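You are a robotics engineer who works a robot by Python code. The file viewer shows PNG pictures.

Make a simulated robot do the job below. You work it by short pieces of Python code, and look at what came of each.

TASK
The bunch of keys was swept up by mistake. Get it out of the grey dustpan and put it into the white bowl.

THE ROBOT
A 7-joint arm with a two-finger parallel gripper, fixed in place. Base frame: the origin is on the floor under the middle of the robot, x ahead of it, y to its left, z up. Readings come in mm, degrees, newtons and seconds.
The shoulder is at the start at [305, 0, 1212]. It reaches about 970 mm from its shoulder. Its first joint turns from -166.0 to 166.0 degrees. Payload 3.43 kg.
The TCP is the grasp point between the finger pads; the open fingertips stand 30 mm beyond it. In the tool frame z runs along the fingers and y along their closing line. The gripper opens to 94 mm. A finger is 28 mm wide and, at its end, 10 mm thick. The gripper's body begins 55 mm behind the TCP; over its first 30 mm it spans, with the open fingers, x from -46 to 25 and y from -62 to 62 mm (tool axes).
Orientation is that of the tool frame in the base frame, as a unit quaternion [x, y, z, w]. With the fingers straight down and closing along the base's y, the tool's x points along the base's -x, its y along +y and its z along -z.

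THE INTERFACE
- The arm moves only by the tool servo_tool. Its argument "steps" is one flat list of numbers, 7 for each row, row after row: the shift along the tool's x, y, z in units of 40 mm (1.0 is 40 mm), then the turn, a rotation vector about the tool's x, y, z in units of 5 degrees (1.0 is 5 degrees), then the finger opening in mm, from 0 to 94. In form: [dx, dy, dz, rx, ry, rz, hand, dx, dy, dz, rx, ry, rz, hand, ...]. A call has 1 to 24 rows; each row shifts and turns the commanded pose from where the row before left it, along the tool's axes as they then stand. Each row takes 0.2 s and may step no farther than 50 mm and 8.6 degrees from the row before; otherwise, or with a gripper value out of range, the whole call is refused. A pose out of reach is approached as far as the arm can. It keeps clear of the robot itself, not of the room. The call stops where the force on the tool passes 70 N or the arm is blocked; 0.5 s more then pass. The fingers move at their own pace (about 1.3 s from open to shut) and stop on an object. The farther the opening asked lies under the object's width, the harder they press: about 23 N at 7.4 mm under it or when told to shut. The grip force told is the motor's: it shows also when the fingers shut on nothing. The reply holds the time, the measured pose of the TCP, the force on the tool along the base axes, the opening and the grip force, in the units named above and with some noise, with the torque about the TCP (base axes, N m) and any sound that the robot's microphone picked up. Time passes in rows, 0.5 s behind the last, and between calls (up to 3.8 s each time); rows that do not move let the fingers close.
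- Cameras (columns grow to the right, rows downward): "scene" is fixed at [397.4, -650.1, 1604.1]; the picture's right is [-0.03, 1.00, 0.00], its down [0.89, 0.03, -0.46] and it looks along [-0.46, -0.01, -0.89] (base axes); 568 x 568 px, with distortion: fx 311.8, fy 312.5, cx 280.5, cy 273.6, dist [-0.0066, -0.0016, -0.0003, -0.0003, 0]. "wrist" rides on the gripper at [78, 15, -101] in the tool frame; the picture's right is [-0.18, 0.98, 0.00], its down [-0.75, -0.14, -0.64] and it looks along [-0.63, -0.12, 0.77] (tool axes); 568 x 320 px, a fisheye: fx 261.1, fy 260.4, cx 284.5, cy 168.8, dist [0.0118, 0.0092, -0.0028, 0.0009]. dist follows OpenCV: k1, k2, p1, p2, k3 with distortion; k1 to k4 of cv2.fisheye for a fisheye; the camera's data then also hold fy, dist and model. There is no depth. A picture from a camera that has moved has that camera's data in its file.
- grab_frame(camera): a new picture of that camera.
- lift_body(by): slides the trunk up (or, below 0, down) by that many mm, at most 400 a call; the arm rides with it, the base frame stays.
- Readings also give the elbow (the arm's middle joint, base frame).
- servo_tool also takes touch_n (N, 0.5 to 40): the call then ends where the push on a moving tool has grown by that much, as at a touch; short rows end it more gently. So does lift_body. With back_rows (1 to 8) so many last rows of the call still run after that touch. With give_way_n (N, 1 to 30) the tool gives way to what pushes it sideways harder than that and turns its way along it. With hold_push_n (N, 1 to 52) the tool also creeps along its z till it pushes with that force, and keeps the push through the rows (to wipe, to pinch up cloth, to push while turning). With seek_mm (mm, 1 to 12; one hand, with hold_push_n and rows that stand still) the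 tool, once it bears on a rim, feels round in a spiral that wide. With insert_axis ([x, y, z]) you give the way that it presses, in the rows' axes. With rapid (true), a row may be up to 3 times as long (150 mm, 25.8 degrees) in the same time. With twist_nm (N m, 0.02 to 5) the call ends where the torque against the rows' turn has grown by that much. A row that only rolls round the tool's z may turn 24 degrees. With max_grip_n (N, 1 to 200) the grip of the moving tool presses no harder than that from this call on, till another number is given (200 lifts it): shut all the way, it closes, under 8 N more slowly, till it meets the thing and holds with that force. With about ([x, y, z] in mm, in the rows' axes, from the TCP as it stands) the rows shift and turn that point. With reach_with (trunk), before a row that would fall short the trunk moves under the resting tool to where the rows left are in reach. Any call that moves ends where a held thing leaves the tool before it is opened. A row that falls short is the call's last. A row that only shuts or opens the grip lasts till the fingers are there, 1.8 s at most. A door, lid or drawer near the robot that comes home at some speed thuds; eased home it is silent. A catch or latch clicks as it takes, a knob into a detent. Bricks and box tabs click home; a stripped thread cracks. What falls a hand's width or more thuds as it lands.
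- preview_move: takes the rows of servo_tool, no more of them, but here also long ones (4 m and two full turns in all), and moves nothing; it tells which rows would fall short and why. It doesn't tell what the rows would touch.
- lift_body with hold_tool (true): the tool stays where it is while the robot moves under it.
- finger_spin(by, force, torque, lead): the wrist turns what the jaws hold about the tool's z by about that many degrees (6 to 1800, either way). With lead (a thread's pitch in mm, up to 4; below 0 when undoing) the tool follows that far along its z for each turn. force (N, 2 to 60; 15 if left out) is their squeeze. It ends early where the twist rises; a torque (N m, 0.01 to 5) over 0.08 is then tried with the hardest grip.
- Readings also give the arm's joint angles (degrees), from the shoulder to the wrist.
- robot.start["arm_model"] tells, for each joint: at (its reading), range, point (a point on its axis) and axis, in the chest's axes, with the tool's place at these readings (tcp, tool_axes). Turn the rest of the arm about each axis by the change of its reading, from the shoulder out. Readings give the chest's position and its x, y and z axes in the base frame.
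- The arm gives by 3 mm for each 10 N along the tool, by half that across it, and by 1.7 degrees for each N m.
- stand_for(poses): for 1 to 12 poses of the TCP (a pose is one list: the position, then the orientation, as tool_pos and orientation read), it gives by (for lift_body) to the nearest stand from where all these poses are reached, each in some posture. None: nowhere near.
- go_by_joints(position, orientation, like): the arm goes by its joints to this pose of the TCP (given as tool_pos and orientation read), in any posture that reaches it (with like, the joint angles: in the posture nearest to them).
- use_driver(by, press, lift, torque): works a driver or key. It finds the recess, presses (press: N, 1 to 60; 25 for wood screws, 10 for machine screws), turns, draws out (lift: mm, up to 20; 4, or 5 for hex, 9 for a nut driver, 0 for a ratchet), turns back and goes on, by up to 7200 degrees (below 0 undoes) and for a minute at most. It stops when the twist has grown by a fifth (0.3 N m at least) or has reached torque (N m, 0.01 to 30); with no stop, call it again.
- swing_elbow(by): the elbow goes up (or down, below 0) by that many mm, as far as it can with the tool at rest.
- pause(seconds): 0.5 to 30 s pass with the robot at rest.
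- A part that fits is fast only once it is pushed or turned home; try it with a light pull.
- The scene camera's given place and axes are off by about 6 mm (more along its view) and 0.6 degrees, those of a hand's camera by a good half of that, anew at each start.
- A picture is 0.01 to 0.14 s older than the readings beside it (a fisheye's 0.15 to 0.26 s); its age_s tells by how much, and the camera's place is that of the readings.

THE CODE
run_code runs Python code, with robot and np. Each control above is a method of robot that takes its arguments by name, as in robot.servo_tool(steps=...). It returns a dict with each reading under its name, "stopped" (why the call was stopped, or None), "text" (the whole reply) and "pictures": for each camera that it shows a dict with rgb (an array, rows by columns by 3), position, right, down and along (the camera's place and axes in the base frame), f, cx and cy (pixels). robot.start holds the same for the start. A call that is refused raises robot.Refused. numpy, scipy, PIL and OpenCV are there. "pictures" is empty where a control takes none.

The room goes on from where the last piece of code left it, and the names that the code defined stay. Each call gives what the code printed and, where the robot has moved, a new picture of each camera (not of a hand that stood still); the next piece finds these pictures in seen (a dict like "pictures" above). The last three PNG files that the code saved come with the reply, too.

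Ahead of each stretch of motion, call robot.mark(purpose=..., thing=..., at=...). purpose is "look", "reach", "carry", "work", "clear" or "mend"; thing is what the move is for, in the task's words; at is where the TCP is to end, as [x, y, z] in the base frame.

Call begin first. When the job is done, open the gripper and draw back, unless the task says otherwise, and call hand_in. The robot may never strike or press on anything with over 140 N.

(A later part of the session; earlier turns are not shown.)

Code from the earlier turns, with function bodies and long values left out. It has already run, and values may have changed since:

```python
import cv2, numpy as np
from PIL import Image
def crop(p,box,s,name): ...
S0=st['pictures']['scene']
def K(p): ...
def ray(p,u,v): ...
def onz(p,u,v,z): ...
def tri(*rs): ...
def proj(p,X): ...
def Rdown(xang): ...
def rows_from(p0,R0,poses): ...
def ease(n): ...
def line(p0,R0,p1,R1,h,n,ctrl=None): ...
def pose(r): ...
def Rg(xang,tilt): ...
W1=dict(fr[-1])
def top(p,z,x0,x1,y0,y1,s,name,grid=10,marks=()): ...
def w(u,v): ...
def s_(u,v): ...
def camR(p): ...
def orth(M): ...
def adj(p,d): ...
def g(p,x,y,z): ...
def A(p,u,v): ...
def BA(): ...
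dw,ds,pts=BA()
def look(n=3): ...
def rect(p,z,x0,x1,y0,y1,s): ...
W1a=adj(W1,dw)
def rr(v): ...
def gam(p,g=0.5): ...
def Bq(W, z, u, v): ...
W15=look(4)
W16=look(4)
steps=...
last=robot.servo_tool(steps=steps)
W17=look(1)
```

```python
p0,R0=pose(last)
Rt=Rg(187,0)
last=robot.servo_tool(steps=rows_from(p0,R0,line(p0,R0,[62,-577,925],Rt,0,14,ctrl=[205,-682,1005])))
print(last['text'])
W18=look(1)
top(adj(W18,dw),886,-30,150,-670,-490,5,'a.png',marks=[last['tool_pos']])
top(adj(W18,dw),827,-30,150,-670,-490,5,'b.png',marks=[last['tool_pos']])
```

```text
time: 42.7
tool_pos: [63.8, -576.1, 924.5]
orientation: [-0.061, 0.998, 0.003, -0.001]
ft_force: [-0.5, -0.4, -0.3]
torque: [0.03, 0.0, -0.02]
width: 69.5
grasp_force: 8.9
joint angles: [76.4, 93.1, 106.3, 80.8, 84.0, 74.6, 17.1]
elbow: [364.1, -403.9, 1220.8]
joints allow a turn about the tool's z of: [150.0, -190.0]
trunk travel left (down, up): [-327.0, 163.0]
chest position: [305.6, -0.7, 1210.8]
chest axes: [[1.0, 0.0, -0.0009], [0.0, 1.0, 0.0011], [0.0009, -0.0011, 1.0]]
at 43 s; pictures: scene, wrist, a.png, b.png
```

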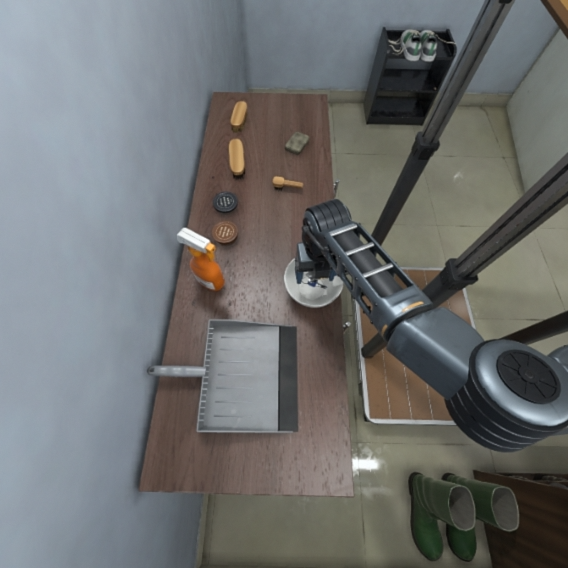

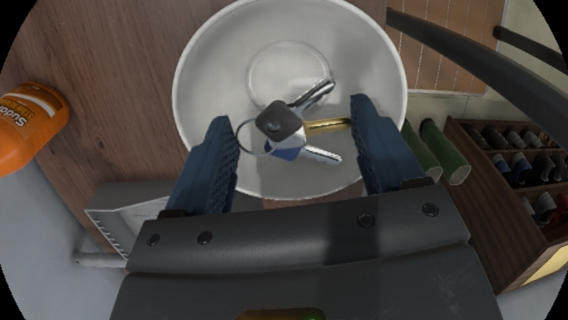

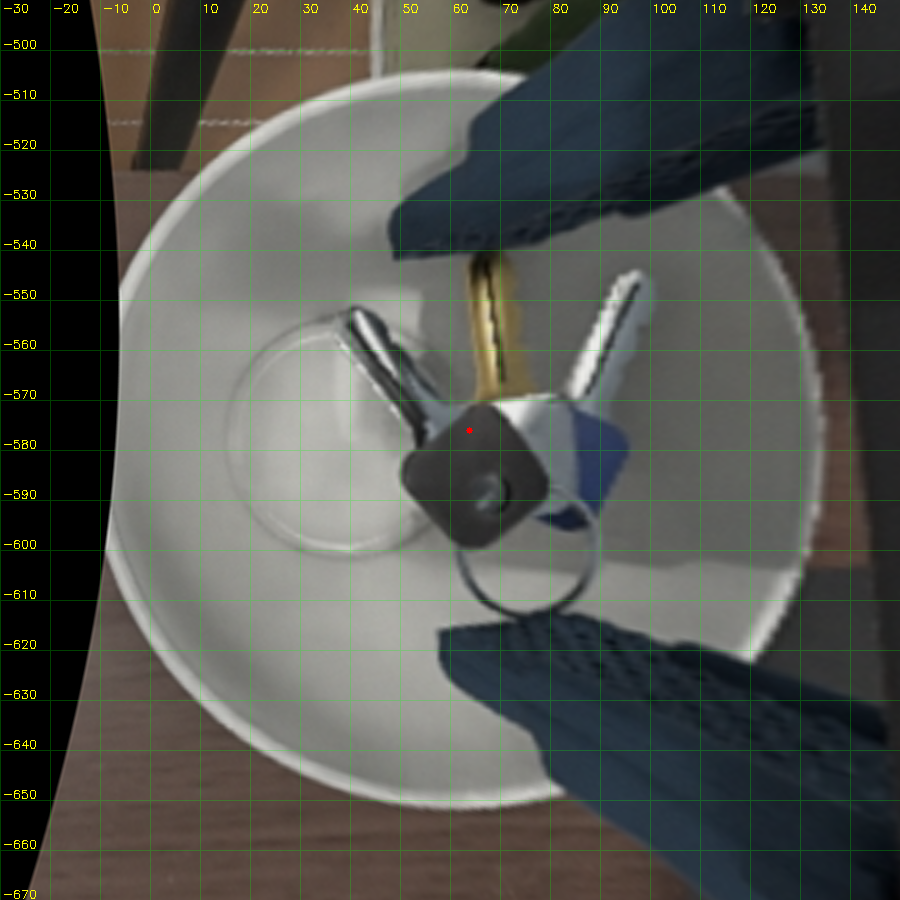

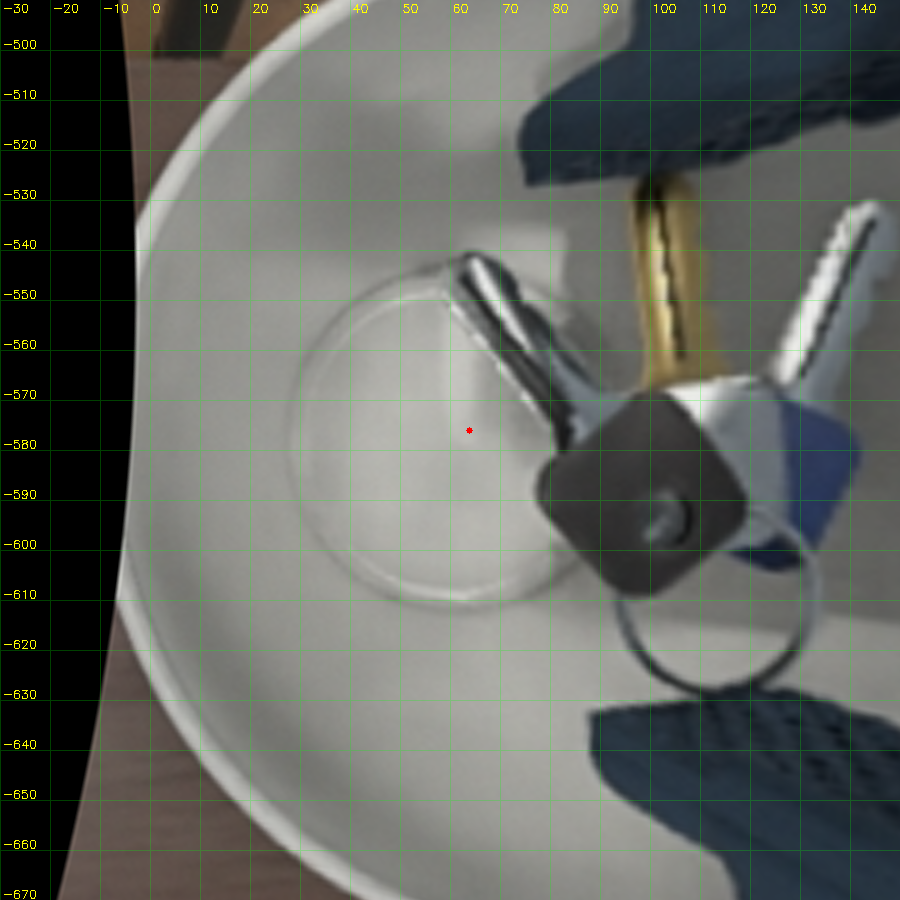

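```python
c=np.array([62,-577.5])
for z in (825,830,835,840,845,850,860,870,885):
    print(z,np.array([np.linalg.norm(onz(W1a,100+u/3-.5,v/3-.5,z)[:2]-c) for u,v in [(1000,520),(1030,470),(1080,435),(1140,418),(1200,423)]]))
crop(gam(W1,0.7),(420,125,540,245),8,'a.png')
```

```text
825 [44.4 42.8 42.7 51.6 74.1]
830 [47.8 47.8 47.1 53.  71.8]
835 [51.6 52.9 51.7 55.  70. ]
840 [55.6 58.  56.4 57.5 68.7]
845 [59.9 63.  61.2 60.4 68. ]
850 [64.3 68.1 66.1 63.6 67.9]
860 [73.5 78.3 76.  71.1 69.5]
870 [83.1 88.5 86.  79.4 73.3]
885 [ 97.9 103.8 101.2  93.2  82.5]
at 43 s; pictures: a.png
```

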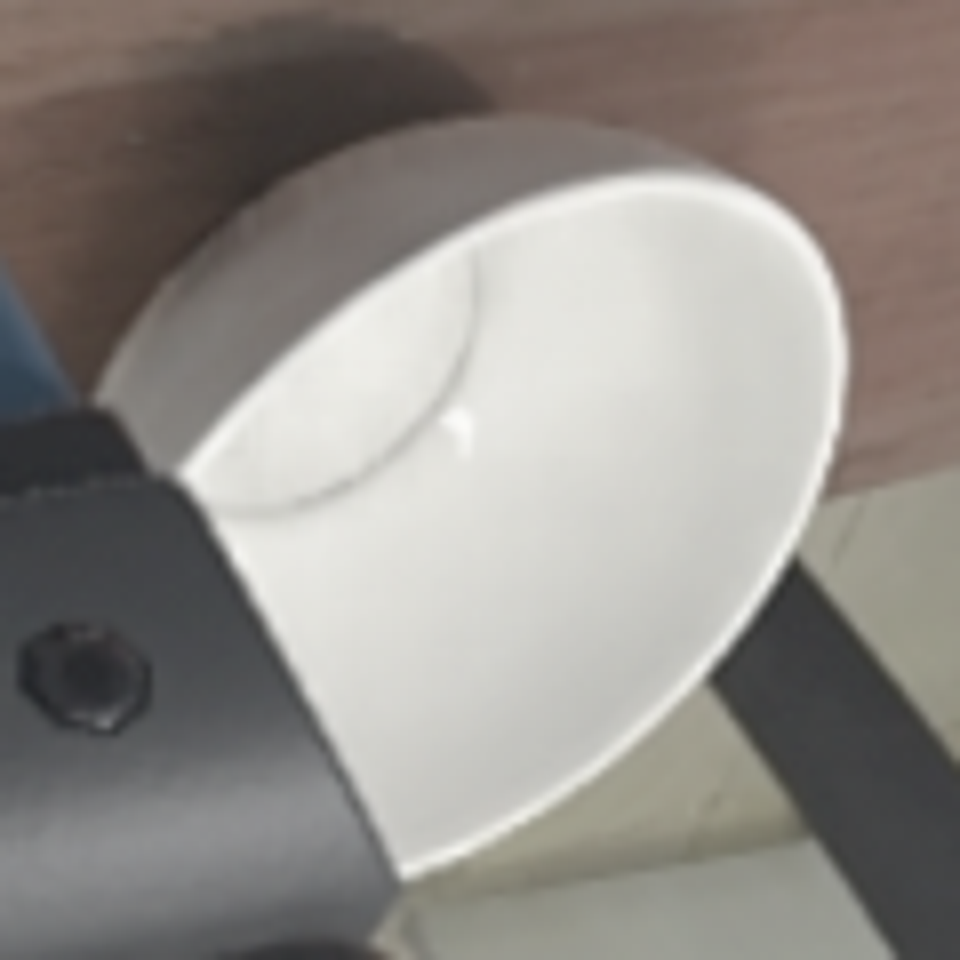

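```python
p0,R0=pose(last)
robot.mark(purpose="carry",thing="bunch of keys",at=[61.5,-577.5,872])
last=robot.servo_tool(steps=rows_from(p0,R0,line(p0,R0,[61.5,-577.5,872],Rt,0,8)),touch_n=3)
print(last['text'])
if not last['stopped']:
    robot.mark(purpose="clear",thing="bunch of keys",at=[61.5,-570,1000])
    last=robot.servo_tool(steps=[0,0,0,0,0,0,76]*2)
    print(last['text'])
```

```text
time: 45.2
tool_pos: [63.0, -576.8, 871.9]
orientation: [-0.06, 0.998, -0.001, 0.003]
ft_force: [-1.3, 0.2, 2.0]
torque: [0.08, 0.04, 0.02]
width: 69.5
grasp_force: 8.8
joint angles: [77.9, 89.0, 109.1, 78.3, 87.3, 71.4, 17.1]
elbow: [350.5, -401.2, 1192.5]
joints allow a turn about the tool's z of: [150.0, -190.0]
trunk travel left (down, up): [-327.0, 163.0]
chest position: [305.6, -0.7, 1210.9]
chest axes: [[1.0, 0.0, -0.0009], [0.0, 1.0, 0.0011], [0.0009, -0.0011, 1.0]]
time: 46.2
tool_pos: [63.0, -576.8, 872.2]
orientation: [-0.061, 0.998, 0.0, 0.002]
ft_force: [1.0, 0.1, 3.6]
mean force: [0.66, -0.23, 2.22]
torque: [0.0, -0.01, -0.01]
width: 73.5
grasp_force: 0.2
joint angles: [77.9, 88.9, 109.1, 78.2, 87.2, 71.5, 17.2]
elbow: [350.5, -401.2, 1192.5]
joints allow a turn about the tool's z of: [150.0, -190.0]
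trunk travel left (down, up): [-327.0, 163.0]
chest position: [305.7, -0.6, 1210.8]
chest axes: [[1.0, 0.0, -0.0009], [0.0, 1.0, 0.001], [0.0009, -0.001, 1.0]]
at 46 s; pictures: scene, wrist
```

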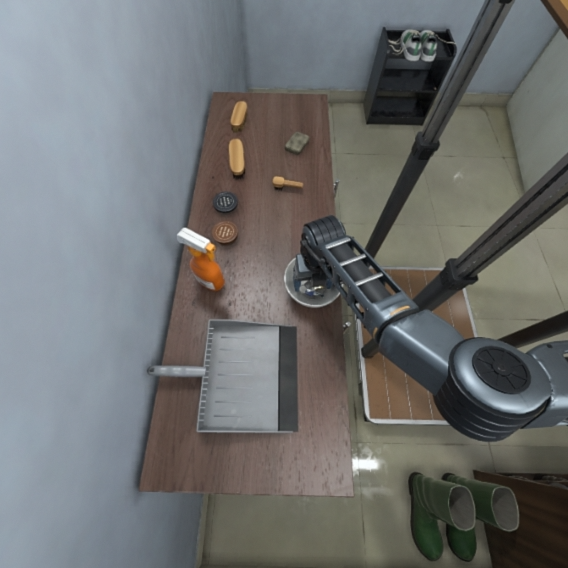

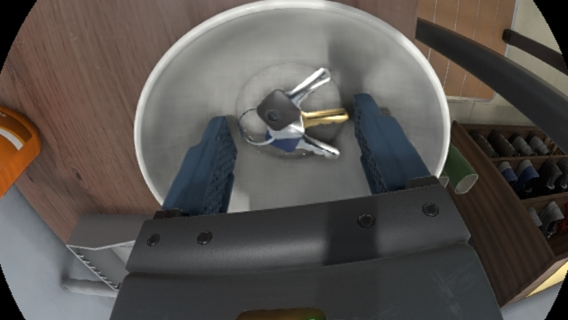

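```python
p0,R0=pose(last)
ps=line(p0,R0,[62,-555,1030],Rt,74,9,ctrl=[63,-577,980])
ps=[(p,r,74 if p[2]<940 else 94) for p,r,h in ps]
robot.mark(purpose="clear",thing="bunch of keys",at=[62,-555,1030])
last=robot.servo_tool(steps=rows_from(p0,R0,ps))
print(last['text'])
look(2); W20=look(3)
S3=robot.grab_frame(camera='scene')['pictures']['scene']
im=np.hstack([np.array(Image.fromarray(S['rgb']).crop((140,200,360,450)).resize((660,750),Image.BICUBIC)) for S in (S0,S3)]); Image.fromarray(im).save('a.png')
crop(W20,(150,0,390,150),4,'b.png')
```

```text
time: 48.4
tool_pos: [60.5, -554.8, 1028.3]
orientation: [-0.06, 0.998, 0.0, 0.001]
ft_force: [-0.5, 0.1, -0.1]
torque: [0.02, -0.03, -0.03]
width: 93.9
grasp_force: 0.1
joint angles: [74.2, 101.3, 100.0, 86.9, 78.2, 81.0, 13.9]
elbow: [374.1, -390.6, 1282.5]
joints allow a turn about the tool's z of: [150.0, -140.0]
trunk travel left (down, up): [-327.0, 163.0]
chest position: [305.6, -0.6, 1210.8]
chest axes: [[1.0, 0.0, -0.0009], [0.0, 1.0, 0.001], [0.0009, -0.001, 1.0]]
at 48 s; pictures: scene, wrist, a.png, b.png
```

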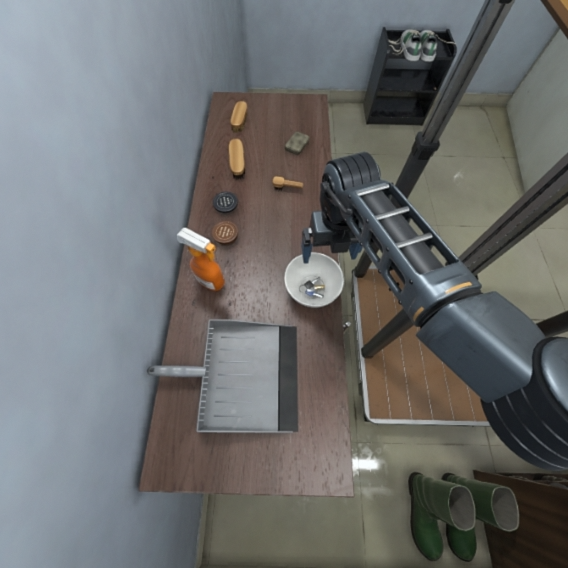

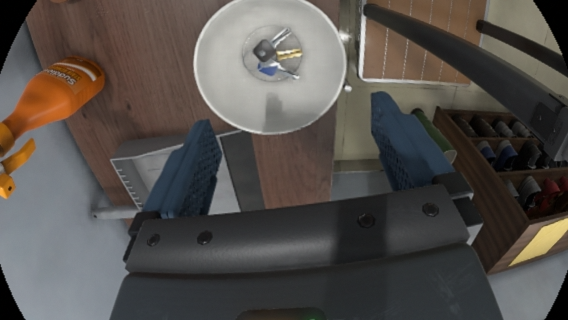

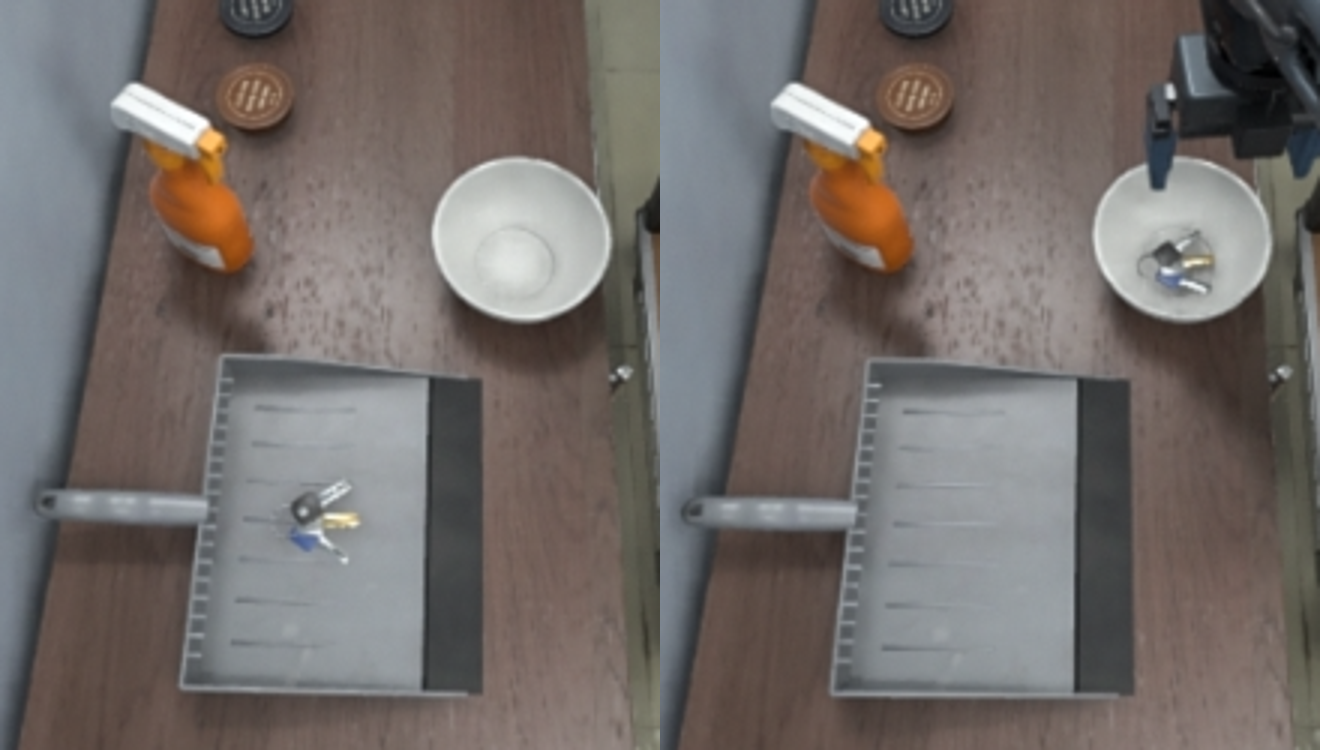

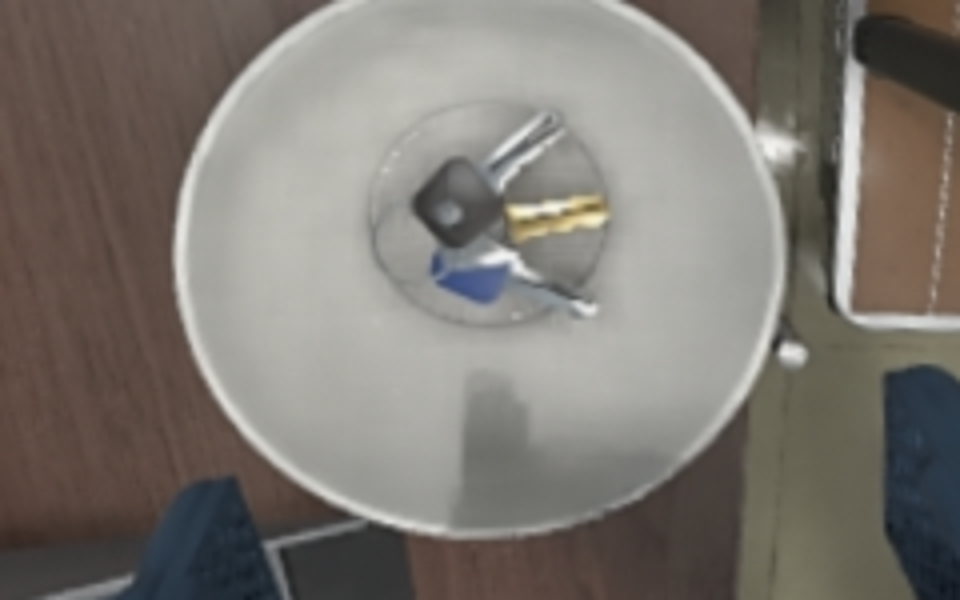

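Request:
hand_in()

```text
Handed in.
```

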